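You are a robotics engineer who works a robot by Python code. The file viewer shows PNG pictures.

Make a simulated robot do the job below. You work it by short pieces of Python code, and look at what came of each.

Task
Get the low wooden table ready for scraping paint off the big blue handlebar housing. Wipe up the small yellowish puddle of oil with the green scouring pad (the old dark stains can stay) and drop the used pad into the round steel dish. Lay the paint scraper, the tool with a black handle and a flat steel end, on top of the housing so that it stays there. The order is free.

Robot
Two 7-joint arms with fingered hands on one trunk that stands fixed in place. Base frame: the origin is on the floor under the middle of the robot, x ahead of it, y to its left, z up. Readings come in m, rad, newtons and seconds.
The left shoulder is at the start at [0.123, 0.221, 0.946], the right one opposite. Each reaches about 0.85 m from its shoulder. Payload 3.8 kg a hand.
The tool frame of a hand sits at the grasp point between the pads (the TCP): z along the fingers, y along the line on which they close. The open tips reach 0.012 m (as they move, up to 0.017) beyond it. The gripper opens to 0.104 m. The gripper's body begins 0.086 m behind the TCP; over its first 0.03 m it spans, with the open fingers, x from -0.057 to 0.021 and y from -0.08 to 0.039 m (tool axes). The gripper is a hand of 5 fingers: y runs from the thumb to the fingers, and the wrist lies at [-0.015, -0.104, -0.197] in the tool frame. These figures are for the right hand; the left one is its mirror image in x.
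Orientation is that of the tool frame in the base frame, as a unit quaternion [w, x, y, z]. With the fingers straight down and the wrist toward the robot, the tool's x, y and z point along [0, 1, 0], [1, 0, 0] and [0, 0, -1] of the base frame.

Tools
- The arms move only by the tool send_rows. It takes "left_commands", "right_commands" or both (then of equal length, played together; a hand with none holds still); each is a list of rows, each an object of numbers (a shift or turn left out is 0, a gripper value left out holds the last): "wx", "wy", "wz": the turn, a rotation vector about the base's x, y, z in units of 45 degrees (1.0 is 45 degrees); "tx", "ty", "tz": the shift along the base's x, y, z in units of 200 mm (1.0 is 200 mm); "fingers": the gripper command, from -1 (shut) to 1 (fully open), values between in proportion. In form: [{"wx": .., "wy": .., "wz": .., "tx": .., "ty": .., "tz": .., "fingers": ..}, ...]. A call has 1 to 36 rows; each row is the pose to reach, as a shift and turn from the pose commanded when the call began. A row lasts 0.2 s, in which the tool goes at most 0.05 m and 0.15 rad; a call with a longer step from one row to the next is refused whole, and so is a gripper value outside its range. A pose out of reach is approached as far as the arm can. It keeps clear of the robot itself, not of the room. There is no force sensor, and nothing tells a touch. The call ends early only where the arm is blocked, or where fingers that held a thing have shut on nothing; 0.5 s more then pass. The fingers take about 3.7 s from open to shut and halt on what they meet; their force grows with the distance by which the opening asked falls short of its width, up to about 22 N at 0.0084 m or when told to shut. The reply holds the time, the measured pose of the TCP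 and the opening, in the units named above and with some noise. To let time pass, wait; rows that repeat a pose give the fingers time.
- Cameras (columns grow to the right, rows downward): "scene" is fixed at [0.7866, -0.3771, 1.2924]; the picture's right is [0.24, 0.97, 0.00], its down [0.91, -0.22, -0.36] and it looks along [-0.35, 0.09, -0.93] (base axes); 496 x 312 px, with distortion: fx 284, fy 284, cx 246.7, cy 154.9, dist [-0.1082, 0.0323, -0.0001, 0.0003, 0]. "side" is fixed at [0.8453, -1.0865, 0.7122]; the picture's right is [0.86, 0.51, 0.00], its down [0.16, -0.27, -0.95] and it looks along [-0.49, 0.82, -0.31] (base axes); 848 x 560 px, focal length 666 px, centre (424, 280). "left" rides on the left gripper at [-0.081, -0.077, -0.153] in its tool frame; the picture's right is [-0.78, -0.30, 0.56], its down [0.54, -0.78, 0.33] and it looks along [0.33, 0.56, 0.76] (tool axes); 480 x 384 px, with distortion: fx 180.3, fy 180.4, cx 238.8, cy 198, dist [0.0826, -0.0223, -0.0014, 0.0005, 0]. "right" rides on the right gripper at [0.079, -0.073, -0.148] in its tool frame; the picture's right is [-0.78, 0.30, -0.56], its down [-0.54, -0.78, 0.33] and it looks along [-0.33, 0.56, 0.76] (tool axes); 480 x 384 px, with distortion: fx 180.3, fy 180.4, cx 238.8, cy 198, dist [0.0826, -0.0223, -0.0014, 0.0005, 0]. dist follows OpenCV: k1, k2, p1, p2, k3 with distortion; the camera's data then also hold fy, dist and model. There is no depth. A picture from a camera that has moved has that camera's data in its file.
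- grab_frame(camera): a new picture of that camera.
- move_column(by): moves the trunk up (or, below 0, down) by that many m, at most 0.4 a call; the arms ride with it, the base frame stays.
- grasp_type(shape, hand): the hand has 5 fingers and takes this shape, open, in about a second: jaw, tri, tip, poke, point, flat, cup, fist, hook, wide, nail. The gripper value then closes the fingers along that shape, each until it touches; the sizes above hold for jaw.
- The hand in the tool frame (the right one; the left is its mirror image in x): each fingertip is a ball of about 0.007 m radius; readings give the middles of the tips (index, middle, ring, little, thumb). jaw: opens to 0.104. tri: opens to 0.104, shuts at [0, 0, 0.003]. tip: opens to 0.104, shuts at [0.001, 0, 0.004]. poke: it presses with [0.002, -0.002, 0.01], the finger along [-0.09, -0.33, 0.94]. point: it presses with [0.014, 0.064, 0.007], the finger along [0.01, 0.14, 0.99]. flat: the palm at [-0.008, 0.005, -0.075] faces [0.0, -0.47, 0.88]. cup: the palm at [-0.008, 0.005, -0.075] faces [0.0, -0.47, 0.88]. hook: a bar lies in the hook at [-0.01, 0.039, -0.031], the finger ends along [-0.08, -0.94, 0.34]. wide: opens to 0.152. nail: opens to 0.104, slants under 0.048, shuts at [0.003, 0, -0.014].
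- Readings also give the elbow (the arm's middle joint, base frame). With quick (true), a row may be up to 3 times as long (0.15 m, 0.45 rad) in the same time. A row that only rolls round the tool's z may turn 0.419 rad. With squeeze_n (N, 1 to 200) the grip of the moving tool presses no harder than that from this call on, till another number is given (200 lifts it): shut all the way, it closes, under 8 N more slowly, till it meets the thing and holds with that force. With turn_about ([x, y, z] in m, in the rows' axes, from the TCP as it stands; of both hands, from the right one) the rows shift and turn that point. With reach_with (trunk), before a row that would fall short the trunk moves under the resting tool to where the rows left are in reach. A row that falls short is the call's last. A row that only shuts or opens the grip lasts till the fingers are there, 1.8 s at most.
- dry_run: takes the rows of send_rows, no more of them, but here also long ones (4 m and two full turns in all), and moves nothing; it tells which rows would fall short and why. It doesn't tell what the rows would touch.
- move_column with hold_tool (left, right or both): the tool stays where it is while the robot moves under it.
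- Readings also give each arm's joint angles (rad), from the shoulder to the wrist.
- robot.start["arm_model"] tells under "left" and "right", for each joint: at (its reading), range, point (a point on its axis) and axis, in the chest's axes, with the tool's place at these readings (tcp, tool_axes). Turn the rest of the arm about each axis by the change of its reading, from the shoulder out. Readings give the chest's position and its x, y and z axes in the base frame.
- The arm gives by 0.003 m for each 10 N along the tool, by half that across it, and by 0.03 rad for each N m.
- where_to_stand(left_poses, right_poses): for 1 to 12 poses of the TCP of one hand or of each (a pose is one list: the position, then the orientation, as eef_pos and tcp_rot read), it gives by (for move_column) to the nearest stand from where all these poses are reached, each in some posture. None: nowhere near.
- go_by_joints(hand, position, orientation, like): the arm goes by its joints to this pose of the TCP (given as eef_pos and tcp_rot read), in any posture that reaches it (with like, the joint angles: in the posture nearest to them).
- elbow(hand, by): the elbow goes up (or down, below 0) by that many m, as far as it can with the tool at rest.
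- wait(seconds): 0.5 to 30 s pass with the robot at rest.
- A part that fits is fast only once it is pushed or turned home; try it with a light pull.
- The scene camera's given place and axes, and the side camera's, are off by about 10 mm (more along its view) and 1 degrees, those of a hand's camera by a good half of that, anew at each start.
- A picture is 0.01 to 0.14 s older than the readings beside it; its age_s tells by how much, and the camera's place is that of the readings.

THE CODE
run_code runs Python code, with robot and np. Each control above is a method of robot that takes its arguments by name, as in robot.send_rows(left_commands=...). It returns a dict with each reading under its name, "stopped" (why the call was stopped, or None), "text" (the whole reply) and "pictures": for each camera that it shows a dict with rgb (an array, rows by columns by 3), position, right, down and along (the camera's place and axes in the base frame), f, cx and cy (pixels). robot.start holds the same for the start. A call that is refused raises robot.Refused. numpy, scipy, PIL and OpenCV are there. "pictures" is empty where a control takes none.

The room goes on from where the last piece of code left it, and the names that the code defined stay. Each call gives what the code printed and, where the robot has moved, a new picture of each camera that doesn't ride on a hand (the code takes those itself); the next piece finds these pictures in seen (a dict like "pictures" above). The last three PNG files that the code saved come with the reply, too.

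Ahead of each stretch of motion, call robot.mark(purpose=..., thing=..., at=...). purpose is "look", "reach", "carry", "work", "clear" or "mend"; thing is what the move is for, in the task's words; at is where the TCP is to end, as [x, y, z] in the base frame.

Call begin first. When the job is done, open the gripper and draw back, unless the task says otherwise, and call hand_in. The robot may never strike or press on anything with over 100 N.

Request:
begin()

```text
The code runs in /workdir/runs/start0.
time_s: 0.0
left_eef_pos: [0.5914, -0.076, 0.7038]
left_tcp_rot: [0.0, 0.707, 0.708, 0.0]
left_gripper_width: 0.1039
left_shape: jaw
left_fingertips: [[-0.0054, 0.0579, 0.0024], [0.0113, 0.0595, 0.0037], [0.0276, 0.059, 0.0001], [0.0434, 0.0572, -0.0187], [0.0005, -0.0598, 0.0019]]
left_joint angles: [1.166, -0.04, -0.855, 1.662, 0.054, -1.761, 0.866]
left_elbow: [0.3349, 0.1854, 0.746]
right_eef_pos: [0.2414, -0.5758, 0.5281]
right_tcp_rot: [0.0, 0.707, 0.707, 0.0]
right_gripper_width: 0.1038
right_shape: jaw
right_fingertips: [[0.0062, 0.0582, 0.0027], [-0.0117, 0.0589, 0.0039], [-0.0277, 0.0594, -0.0004], [-0.0428, 0.0565, -0.0189], [0.0002, -0.0592, 0.0022]]
right_joint angles: [-0.649, 0.435, 0.976, 1.812, 1.541, -0.908, -0.923]
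right_elbow: [-0.0884, -0.3639, 0.8046]
trunk travel left (down, up): [-0.057, 0.4]
chest position: [0.0867, 0.0006, 0.9613]
chest axes: [[0.9155, 0.0004, -0.4024], [-0.0004, 1.0, 0.0001], [0.4024, 0.0, 0.9155]]
at 0 s; pictures: scene, side
```

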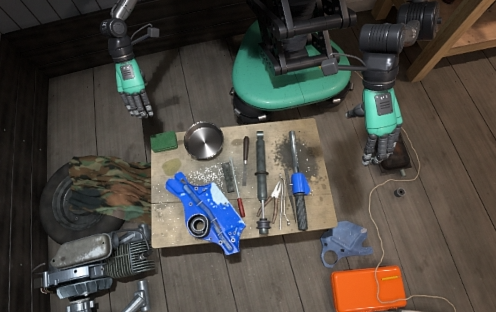

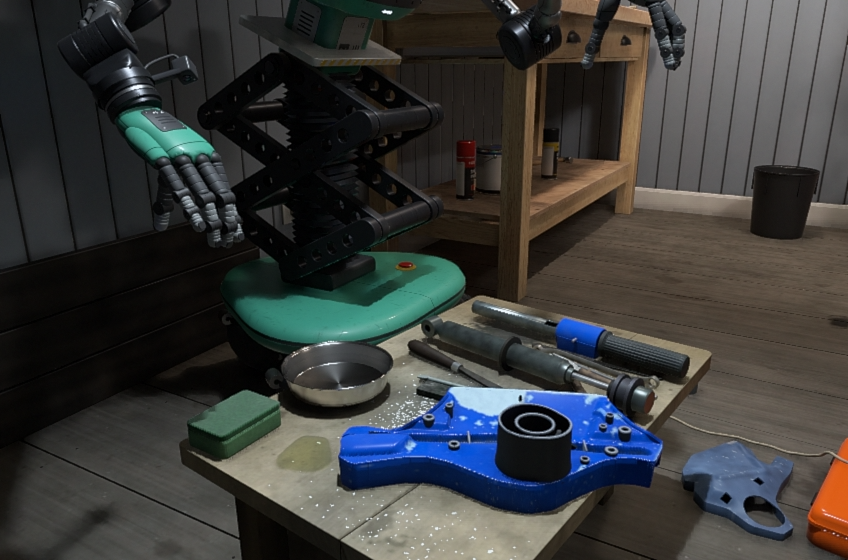

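```python
from PIL import Image
import cv2
print(robot.start.keys())
P=robot.start['pictures']
for k,v in P.items():
    print(k,{a:(b if a!='rgb' else b.shape) for a,b in v.items()})
def crop(p,box,s,name):
    im=Image.fromarray(p['rgb']).crop(box)
    im=im.resize((im.width*s,im.height*s),Image.BICUBIC); im.save(name)
crop(P['scene'],(140,105,350,265),6,'a.png')
crop(P['side'],(160,270,730,560),3,'b.png')
print(robot.start['arm_model'])
```

```text
dict_keys(['stopped', 'text', 'time_s', 'left_eef_pos', 'left_tcp_rot', 'left_gripper_width', 'left_shape', 'left_fingertips', 'left_joint angles', 'left_elbow', 'right_eef_pos', 'right_tcp_rot', 'right_gripper_width', 'right_shape', 'right_fingertips', 'right_joint angles', 'right_elbow', 'trunk travel left (down, up)', 'chest position', 'chest axes', 'pictures', 'arm_model'])
scene {'position': array([ 0.7866, -0.3771,  1.2924]), 'right': array([0.2372, 0.9715, 0.    ]), 'down': array([ 0.905 , -0.221 , -0.3635]), 'along': array([-0.3531,  0.0862, -0.9316]), 'f': 284.0, 'cx': 246.7, 'cy': 154.9, 'fy': 284.0, 'dist': array([-1.082e-01,  3.230e-02, -1.000e-04,  3.000e-04,  0.000e+00]), 'model': 'radial', 'age_s': 0.096, 'rgb': (312, 496, 3)}
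right {'position': array([ 0.169 , -0.497 ,  0.6764]), 'right': array([ 0.2976, -0.7757,  0.5567]), 'down': array([-0.7757, -0.5363, -0.3327]), 'along': array([ 0.5566, -0.3328, -0.7613]), 'f': 180.3, 'cx': 238.8, 'cy': 198.0, 'fy': 180.4, 'dist': array([ 0.0826, -0.0223, -0.0014,  0.0005,  0.    ]), 'model': 'radial', 'age_s': 0.029, 'rgb': (384, 480, 3)}
left {'position': array([ 0.5151, -0.158 ,  0.8551]), 'right': array([-0.2953, -0.7762, -0.5571]), 'down': array([-0.7776,  0.5341, -0.3319]), 'along': array([ 0.5552,  0.3351, -0.7612]), 'f': 180.3, 'cx': 238.8, 'cy': 198.0, 'fy': 180.4, 'dist': array([ 0.0826, -0.0223, -0.0014,  0.0005,  0.    ]), 'model': 'radial', 'age_s': 0.015, 'rgb': (384, 480, 3)}
side {'position': array([ 0.8453, -1.0865,  0.7122]), 'right': array([0.8596, 0.511 , 0.    ]), 'down': array([ 0.1601, -0.2693, -0.9497]), 'along': array([-0.4853,  0.8163, -0.3133]), 'f': 666.2, 'cx': 424.0, 'cy': 280.0, 'age_s': 0.124, 'rgb': (560, 848, 3)}
{'left': {'at': [1.16501, -0.03997, -0.85521, 1.6619, 0.05428, -1.76139, 0.86533], 'range': [[-1.15192, 2.96706], [-0.40143, 2.56563], [-2.56563, 2.56563], [0.03491, 2.51327], [-2.86234, 2.86234], [-2.00713, 2.00713], [-3.00197, 3.00197]], 'point': [[0.0397, 0.1522, 0.0001], [0.0397, 0.2212, 0.0001], [0.1201, 0.2177, -0.0344], [0.3146, 0.1872, -0.0968], [0.3577, 0.1056, -0.0387], [0.3903, -0.0611, 0.1059], [0.4383, -0.0611, 0.079]], 'axis': [[-0.0001, -1.0, 0.0001], [0.3944, 0.0001, 0.9189], [-0.9182, 0.0401, 0.3941], [-0.3218, -0.6556, -0.6831], [-0.1465, 0.7473, -0.6481], [-0.3721, -0.6487, -0.6639], [-0.8722, -0.0002, 0.4891]], 'slides': [False, False, False, False, False, False, False], 'tcp': [0.5653, -0.0761, -0.0327], 'tool_axes': [[-0.0004, 1.0, -0.0003], [0.9155, 0.0005, 0.4023], [0.4023, -0.0001, -0.9155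]]}, 'right': {'at': [-0.64909, 0.43459, 0.97477, 1.81252, 1.54113, -0.90687, -0.9231], 'range': [[-1.15192, 2.96706], [-0.40143, 2.56563], [-2.56563, 2.56563], [0.03491, 2.51327], [-2.86234, 2.86234], [-2.00713, 2.00713], [-3.00197, 3.00197]], 'point': [[0.0396, -0.152, 0.0002], [0.0396, -0.221, 0.0002], [-0.0084, -0.2579, -0.0631], [-0.101, -0.3662, -0.2126], [-0.0313, -0.4495, -0.2219], [0.1404, -0.5896, -0.1967], [0.1884, -0.5896, -0.2236]], 'axis': [[-0.0001, -1.0, 0.0001], [-0.7968, 0.0001, 0.6043], [-0.5481, -0.4212, -0.7226], [-0.5166, -0.509, 0.6885], [0.7699, -0.6281, 0.1133], [-0.39, -0.6035, -0.6955], [0.8723, -0.0001, -0.489]], 'slides': [False, False, False, False, False, False, False], 'tcp': [0.3154, -0.5746, -0.3352], 'tool_axes': [[0.0, 1.0, -0.0001], [0.9155, 0.0, 0.4024], [0.4024, -0.0001, -0.9155]]}}
at 0 s; pictures: a.png, b.png
```

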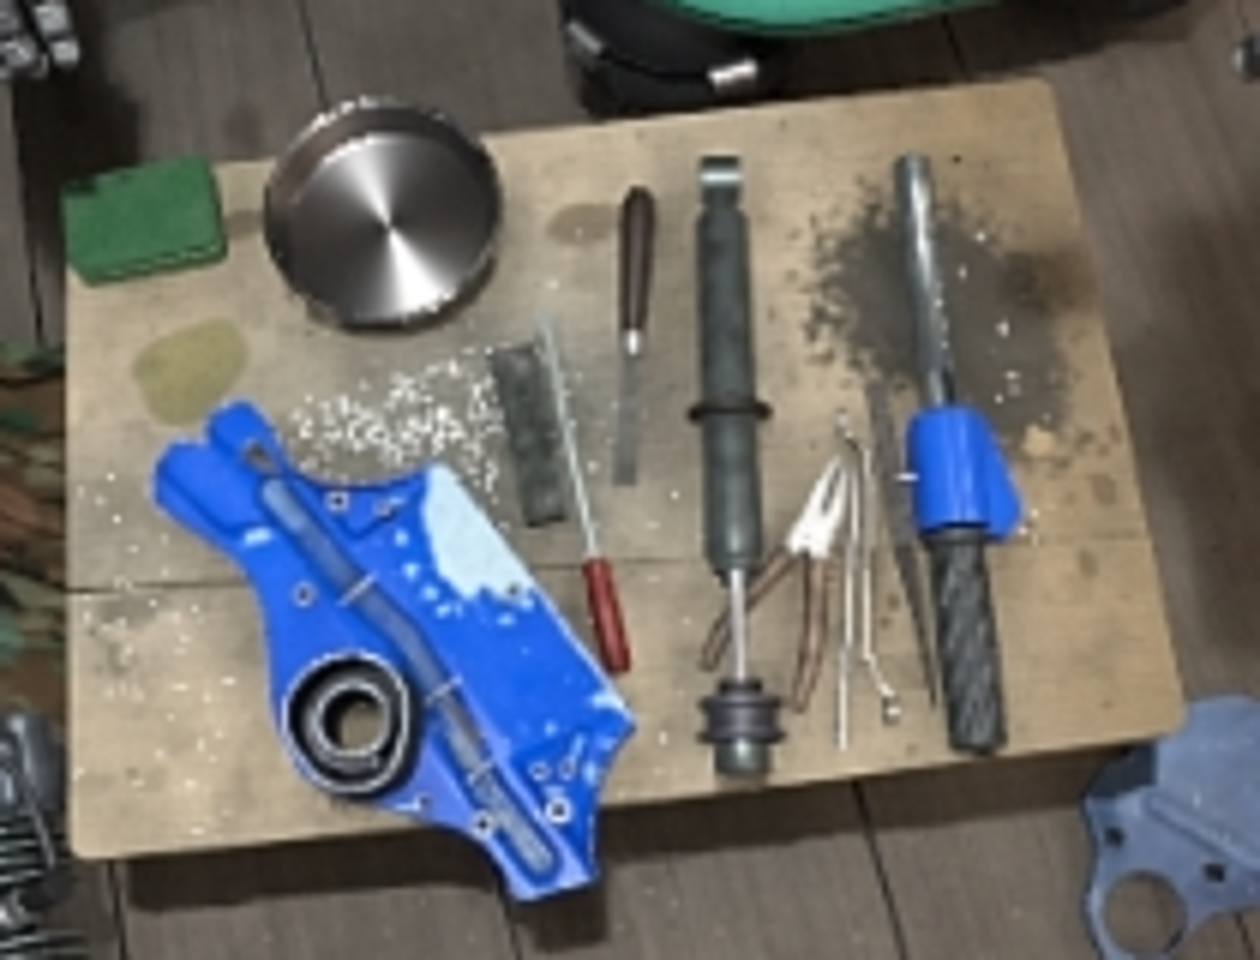

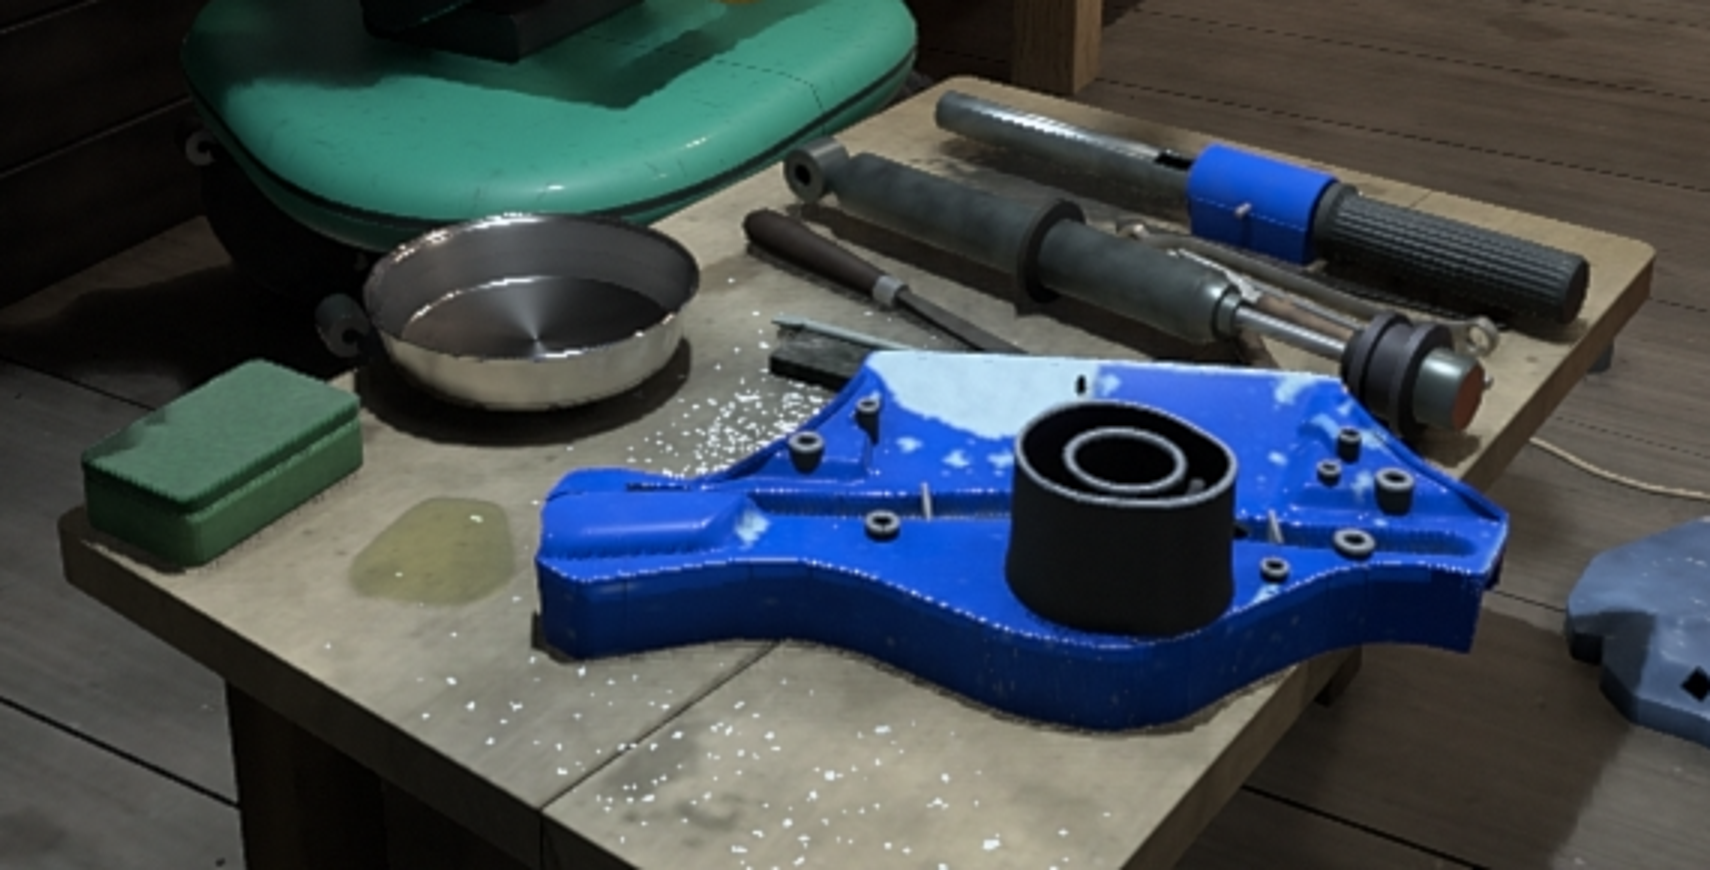

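```python
def ray(p,u,v):
    fy=p.get('fy',p['f'])
    if 'dist' in p:
        K=np.array([[p['f'],0,p['cx']],[0,fy,p['cy']],[0,0,1.]])
        x,y=cv2.undistortPointsIter(np.array([[[u,v]]],float),K,np.array(p['dist'],float),None,None,(3,100,1e-9))[0,0]
    else:
        x,y=(u-p['cx'])/p['f'],(v-p['cy'])/fy
    d=np.array(p['along'])+x*np.array(p['right'])+y*np.array(p['down'])
    return np.array(p['position']),d/np.linalg.norm(d)
def onz(p,u,v,z):
    o,d=ray(p,u,v); return o+d*(z-o[2])/d[2]
def proj(p,X):
    X=np.atleast_2d(np.array(X,float))-p['position']
    c=np.c_[X@p['right'],X@p['down'],X@p['along']]
    K=np.array([[p['f'],0,p['cx']],[0,p.get('fy',p['f']),p['cy']],[0,0,1.]])
    return cv2.projectPoints(c,np.zeros(3),np.zeros(3),K,np.array(p.get('dist',np.zeros(5)),float))[0][:,0]
def tri(*rs):
    A=np.zeros((3,3));b=np.zeros(3)
    for o,d in rs:
        M=np.eye(3)-np.outer(d,d);A+=M;b+=M@o
    X=np.linalg.solve(A,b)
    return X,[float(np.linalg.norm(np.cross(X-o,d))) for o,d in rs]
np.set_printoptions(precision=4,suppress=True)
S=P['scene'];D=P['side']
sa=lambda x,y:(140+(x+.5)/6-.5,105+(y+.5)/6-.5)
sb=lambda x,y:(160+(x+.5)/3-.5,270+(y+.5)/3-.5)
pairs={'tbl far-left corner':((1050,80),(965,72)),'tbl corner near-left':((1185,735),(1660,245)),
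'seam edge':((68,592),(543,808)),'ring centre':((352,720),(1125,457)),'boss':((557,809),(1394,480)),'boss2':((484,822),(1353,540)),'boss3':((303,593),(882,521)),'boss4':((337,499),(806,442)),
'dish centre':((388,230),(535,335)),'ferrule':((633,342),(887,290)),'handle end':((638,187),(750,222)),'puddle':((190,370),(435,551)),'padA':((222,258),(360,398)),'padB':((88,278),(185,503)),'padC':((208,156),(255,358)),'padD':((62,188),(82,455))}
for k,(a,b) in pairs.items():
    print(k,*tri(ray(S,*sa(*a)),ray(D,*sb(*b))))
crop(P['right'],(0,0,480,384),3,'a.png');crop(P['left'],(0,0,480,384),3,'b.png')
```

```text
tbl far-left corner [0.3137 0.023  0.2805] [0.001820957065261142, 0.0018209570652612756]
tbl corner near-left [ 0.7457 -0.0382  0.2811] [0.0006497579665878973, 0.0006497579665880225]
seam edge [ 0.5023 -0.669   0.2722] [0.0008065837595914814, 0.000806583759591579]
ring centre [ 0.6312 -0.5018  0.3548] [0.00037014910429661194, 0.00037014910429662186]
boss [ 0.7008 -0.4046  0.3173] [0.0014267668569497485, 0.001426766856949645]
boss2 [ 0.6976 -0.4459  0.313 ] [0.0012168269494199806, 0.0012168269494198466]
boss3 [ 0.5463 -0.5216  0.3132] [0.0009705608253189286, 0.0009705608253189924]
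boss4 [ 0.4964 -0.4916  0.3164] [0.0010761146997781208, 0.0010761146997782605]
dish centre [ 0.3187 -0.4322  0.2899] [0.0007681966418983485, 0.000768196641898223]
ferrule [ 0.4292 -0.2962  0.284 ] [6.478650213500416e-05, 6.478650213495555e-05]
handle end [ 0.3296 -0.2674  0.288 ] [0.002239853383160354, 0.0022398533831603706]
puddle [ 0.3773 -0.574   0.2735] [9.676419591087221e-05, 9.67641959108485e-05]
padA [ 0.3157 -0.5396  0.3052] [0.004656822593601439, 0.004656822593601149]
padB [ 0.3058 -0.6272  0.2985] [0.004479808551701714, 0.00447980855170186]
padC [ 0.2466 -0.5358  0.3055] [0.00037333112686219595, 0.00037333112686239626]
padD [ 0.2477 -0.6314  0.3065] [0.0006143467476019632, 0.0006143467476021346]
at 0 s; pictures: a.png, b.png
```

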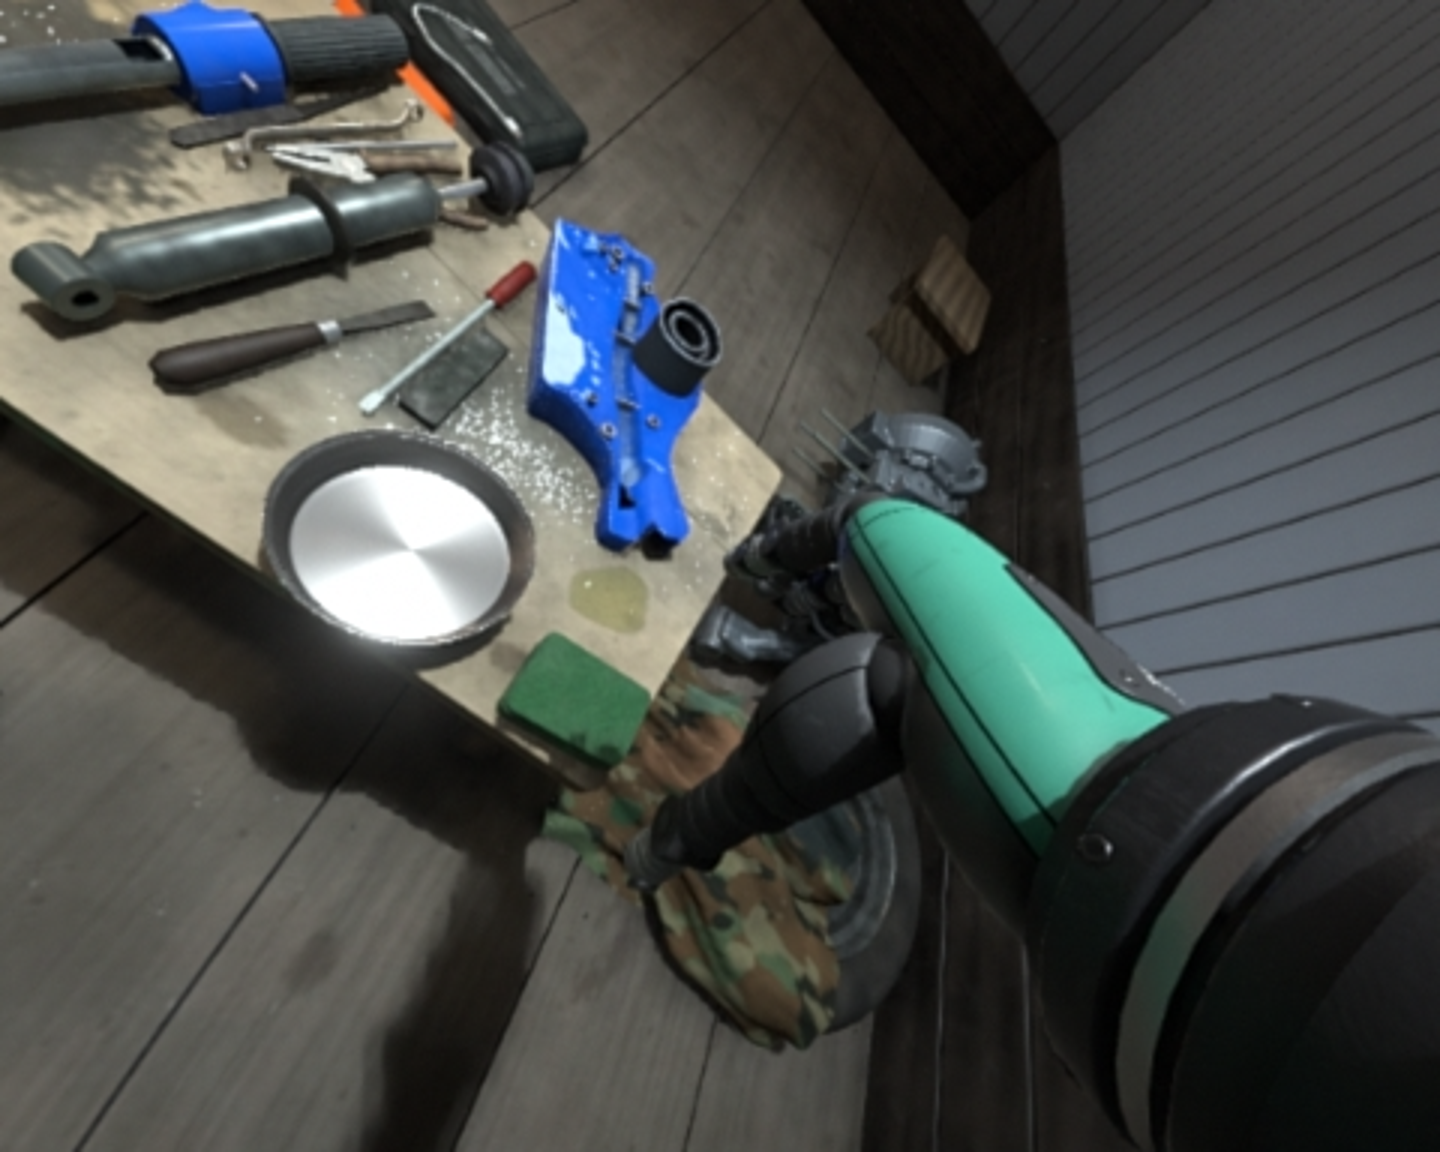

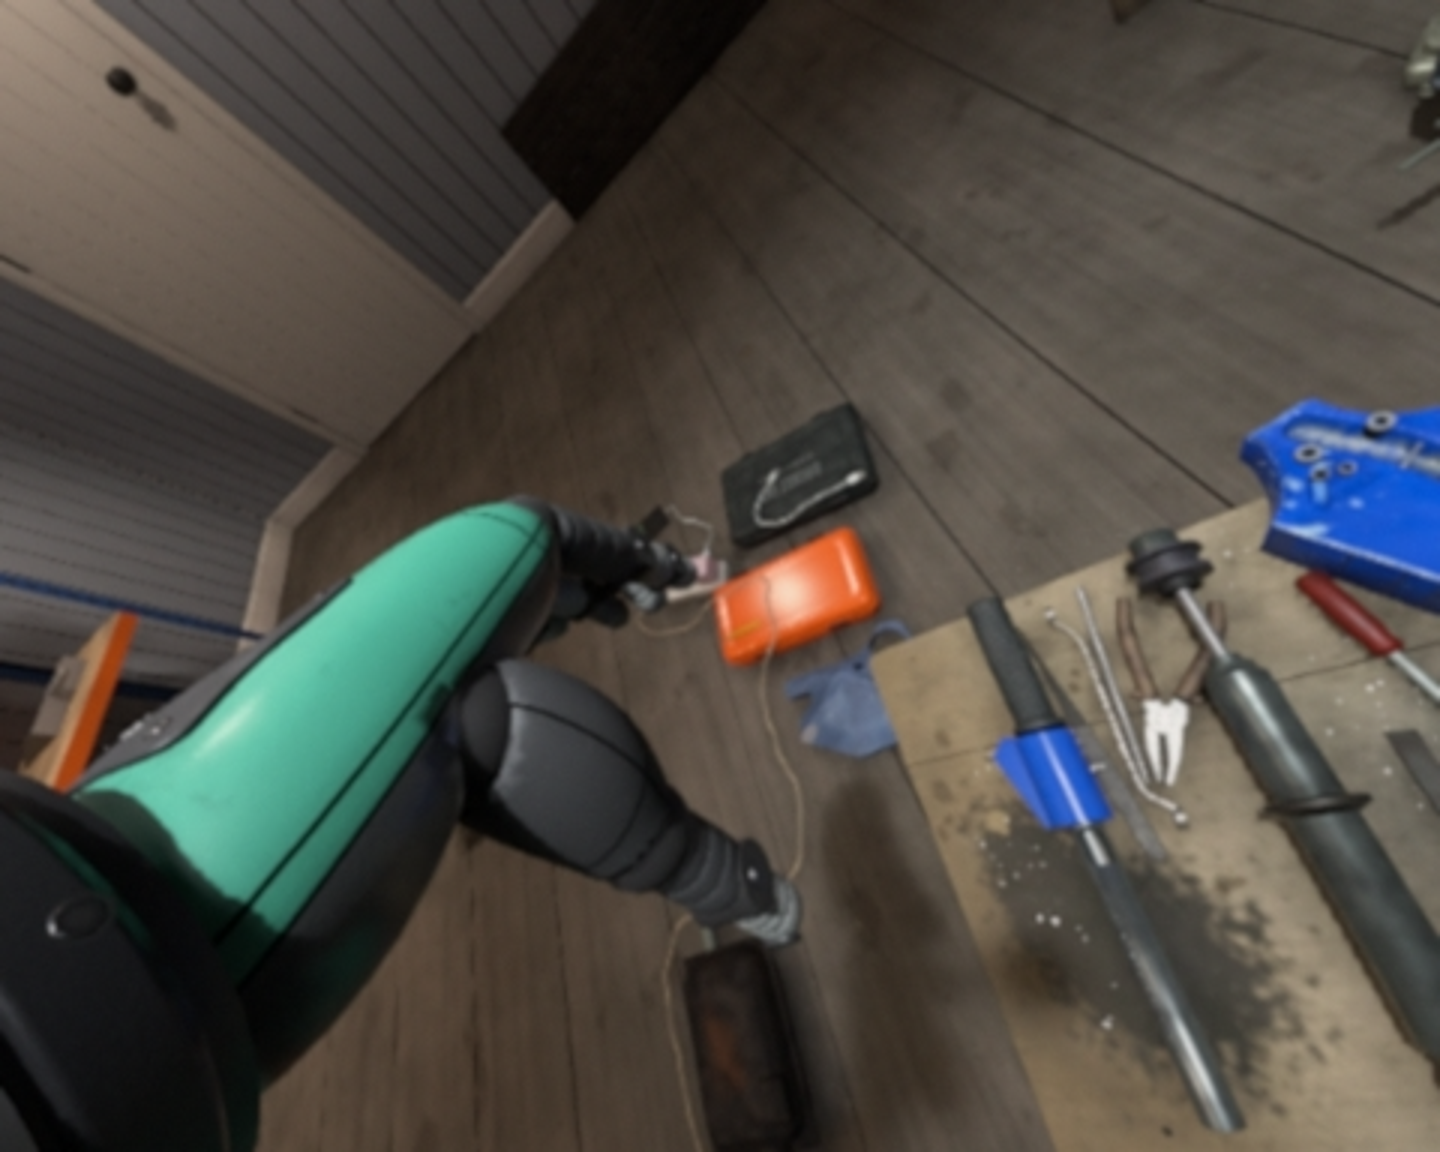

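```python
def grab(cam,n=6):
    ps=[robot.grab_frame(camera=cam)['pictures'][cam] for _ in range(n)]
    p=dict(ps[-1]); p['rgb']=np.mean([q['rgb'].astype(float) for q in ps],0).round().astype(np.uint8)
    for k in('position','right','down','along'): p[k]=np.mean([q[k] for q in ps],0)
    return p
S0=grab('scene');D0=grab('side');R0=grab('right');L0=grab('left')
from PIL import ImageDraw
def gcrop(p,box,s,name,step=10,gamma=1.0,pts=None):
    a=(255*(p['rgb']/255.)**gamma).astype(np.uint8)
    im=Image.fromarray(a).crop(box)
    im=im.resize((im.width*s,im.height*s),Image.LANCZOS)
    d=ImageDraw.Draw(im)
    for u in range((box[0]//step+1)*step,box[2],step):
        x=(u-box[0]+.5)*s; d.line([(x,0),(x,8)],fill='yellow'); d.text((x-8,9),str(u),fill='yellow')
    for v in range((box[1]//step+1)*step,box[3],step):
        y=(v-box[1]+.5)*s; d.line([(0,y),(8,y)],fill='yellow'); d.text((10,y-5),str(v),fill='yellow')
    if pts is not None:
        for u,v in pts:
            x=(u-box[0]+.5)*s;y=(v-box[1]+.5)*s; d.ellipse([x-3,y-3,x+3,y+3],outline='red')
    im.save(name)
gcrop(R0,(40,60,270,280),6,'a.png')
gcrop(S0,(145,115,265,265),9,'b.png')
gcrop(D0,(170,330,470,520),5,'c.png',step=20)
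```

```text
at 0 s; pictures: a.png, b.png, c.png
```

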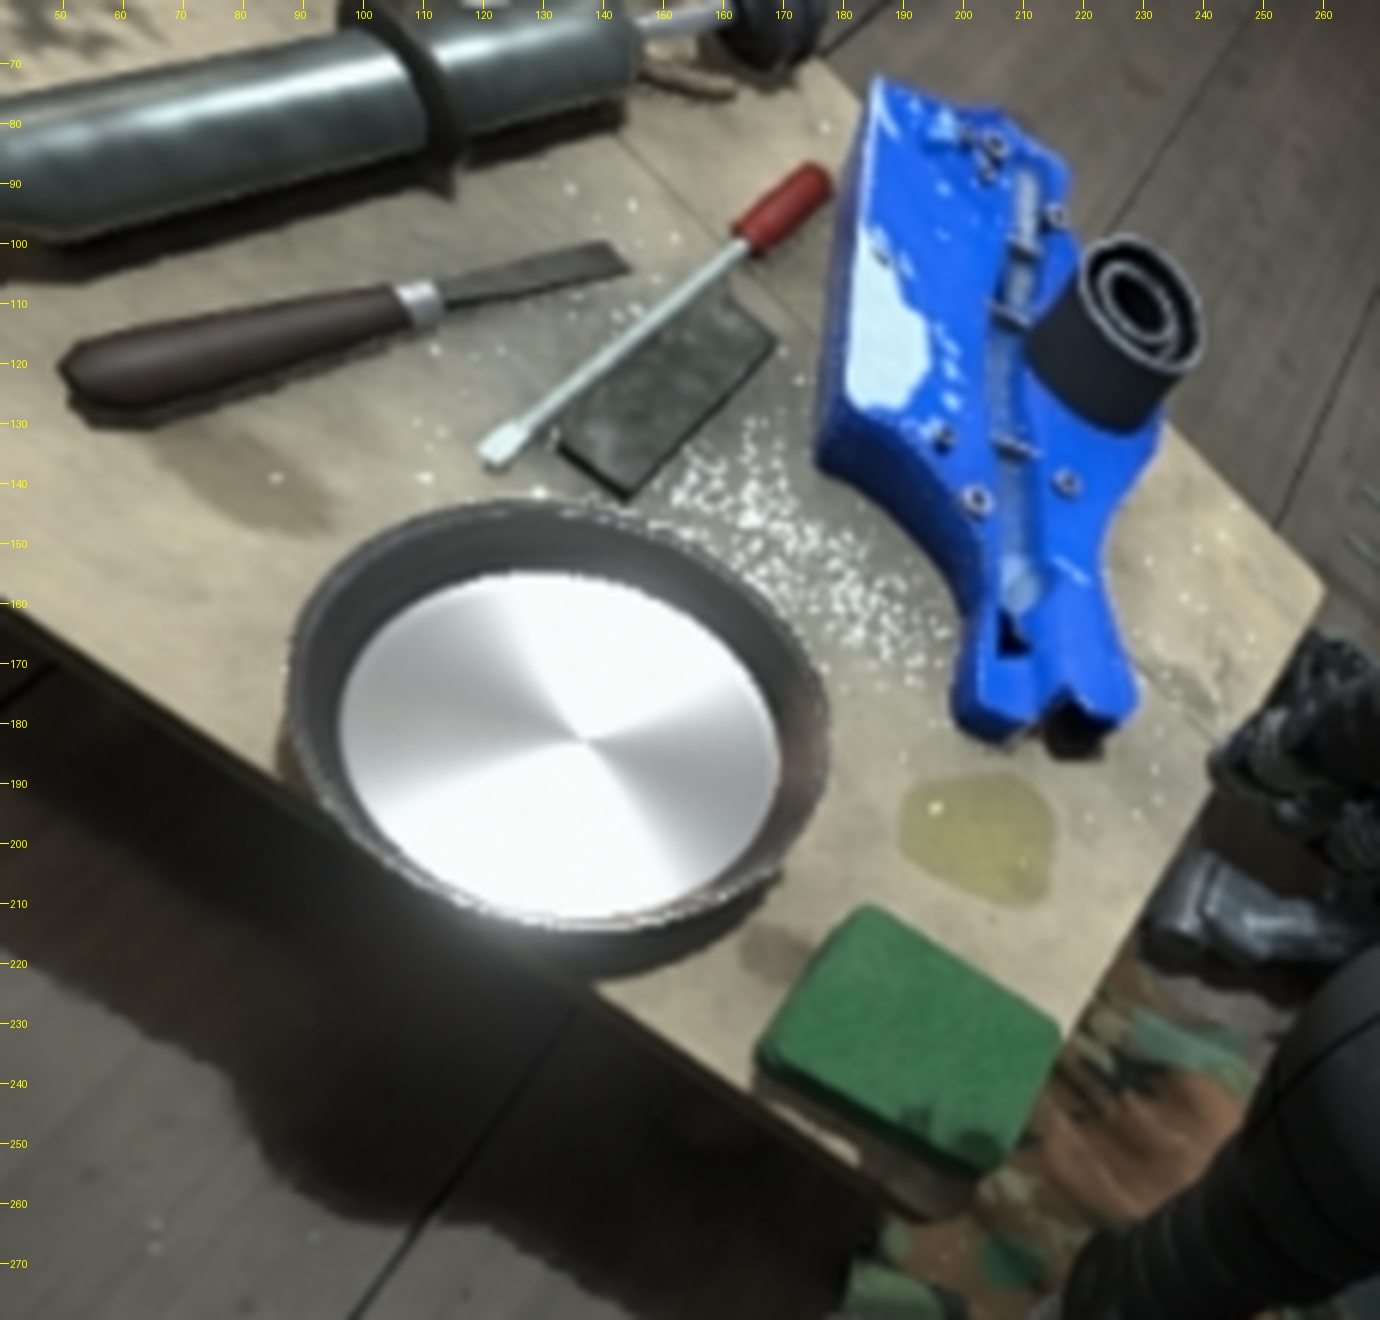

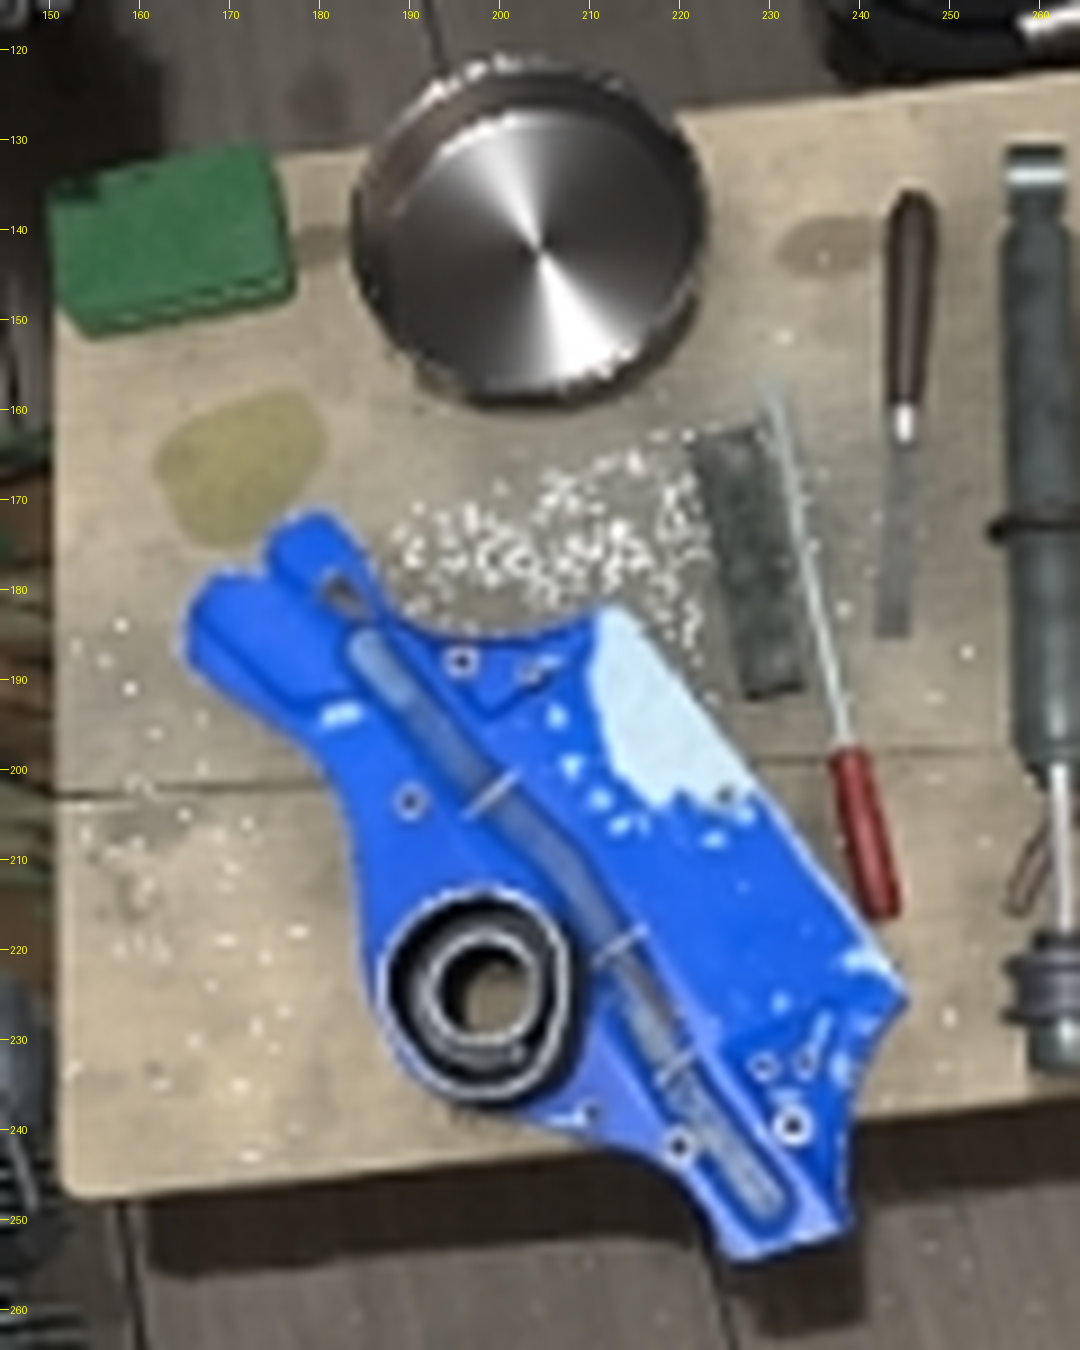

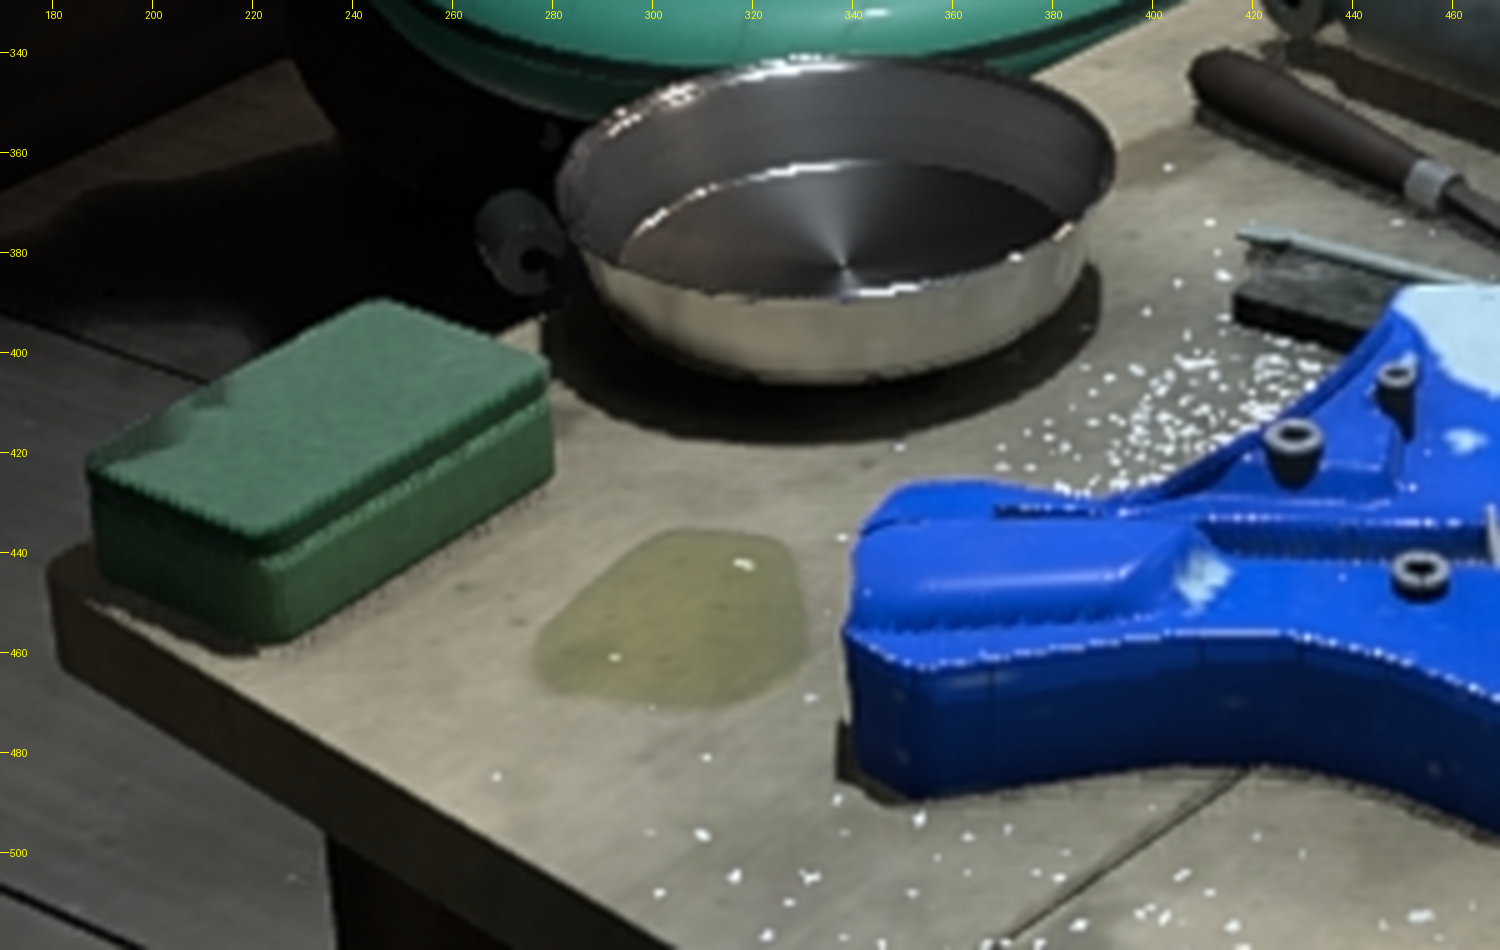

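```python
gcrop(D0,(400,285,730,520),5,'a.png',step=20)
gcrop(L0,(280,120,480,384),6,'b.png')
def tips(r,h):
    from scipy.spatial.transform import Rotation as Ro
    q=r[h+'_tcp_rot'];R=Ro.from_quat([q[1],q[2],q[3],q[0]])
    return R.apply(r[h+'_fingertips'])+r[h+'_eef_pos']
st=robot.start
ims=[]
for p,box,s,h in[(D0,(140,160,260,260),6,'right'),(D0,(575,0,695,100),6,'left'),(S0,(110,80,170,130),12,'right'),(S0,(350,125,410,175),12,'left')]:
    gcrop(p,box,s,'t.png',gamma=.7,pts=proj(p,tips(st,h)));ims.append(Image.open('t.png').copy());print(proj(p,tips(st,h)))
W=Image.new('RGB',(1440,1200))
for i,im in enumerate(ims):W.paste(im,(i%2*720,i//2*600))
import os;os.remove('t.png')
W.save('c.png')
```

```text
[[240.8032 236.0539]
 [229.3584 240.7134]
 [218.1694 240.1935]
 [203.525  225.937 ]
 [165.84   224.1627]]
[[674.2143  68.463 ]
 [677.7183  69.3239]
 [679.936   66.5307]
 [682.3662  52.6335]
 [591.74    67.5872]]
[[149.3934 116.491 ]
 [143.9082 118.1268]
 [138.4169 118.7281]
 [131.3831 116.0871]
 [143.9581  86.2807]]
[[360.599  166.1641]
 [367.3688 165.3063]
 [374.4326 162.9168]
 [384.0487 157.6489]
 [344.4201 120.105 ]]
at 0 s; pictures: a.png, b.png, c.png
```

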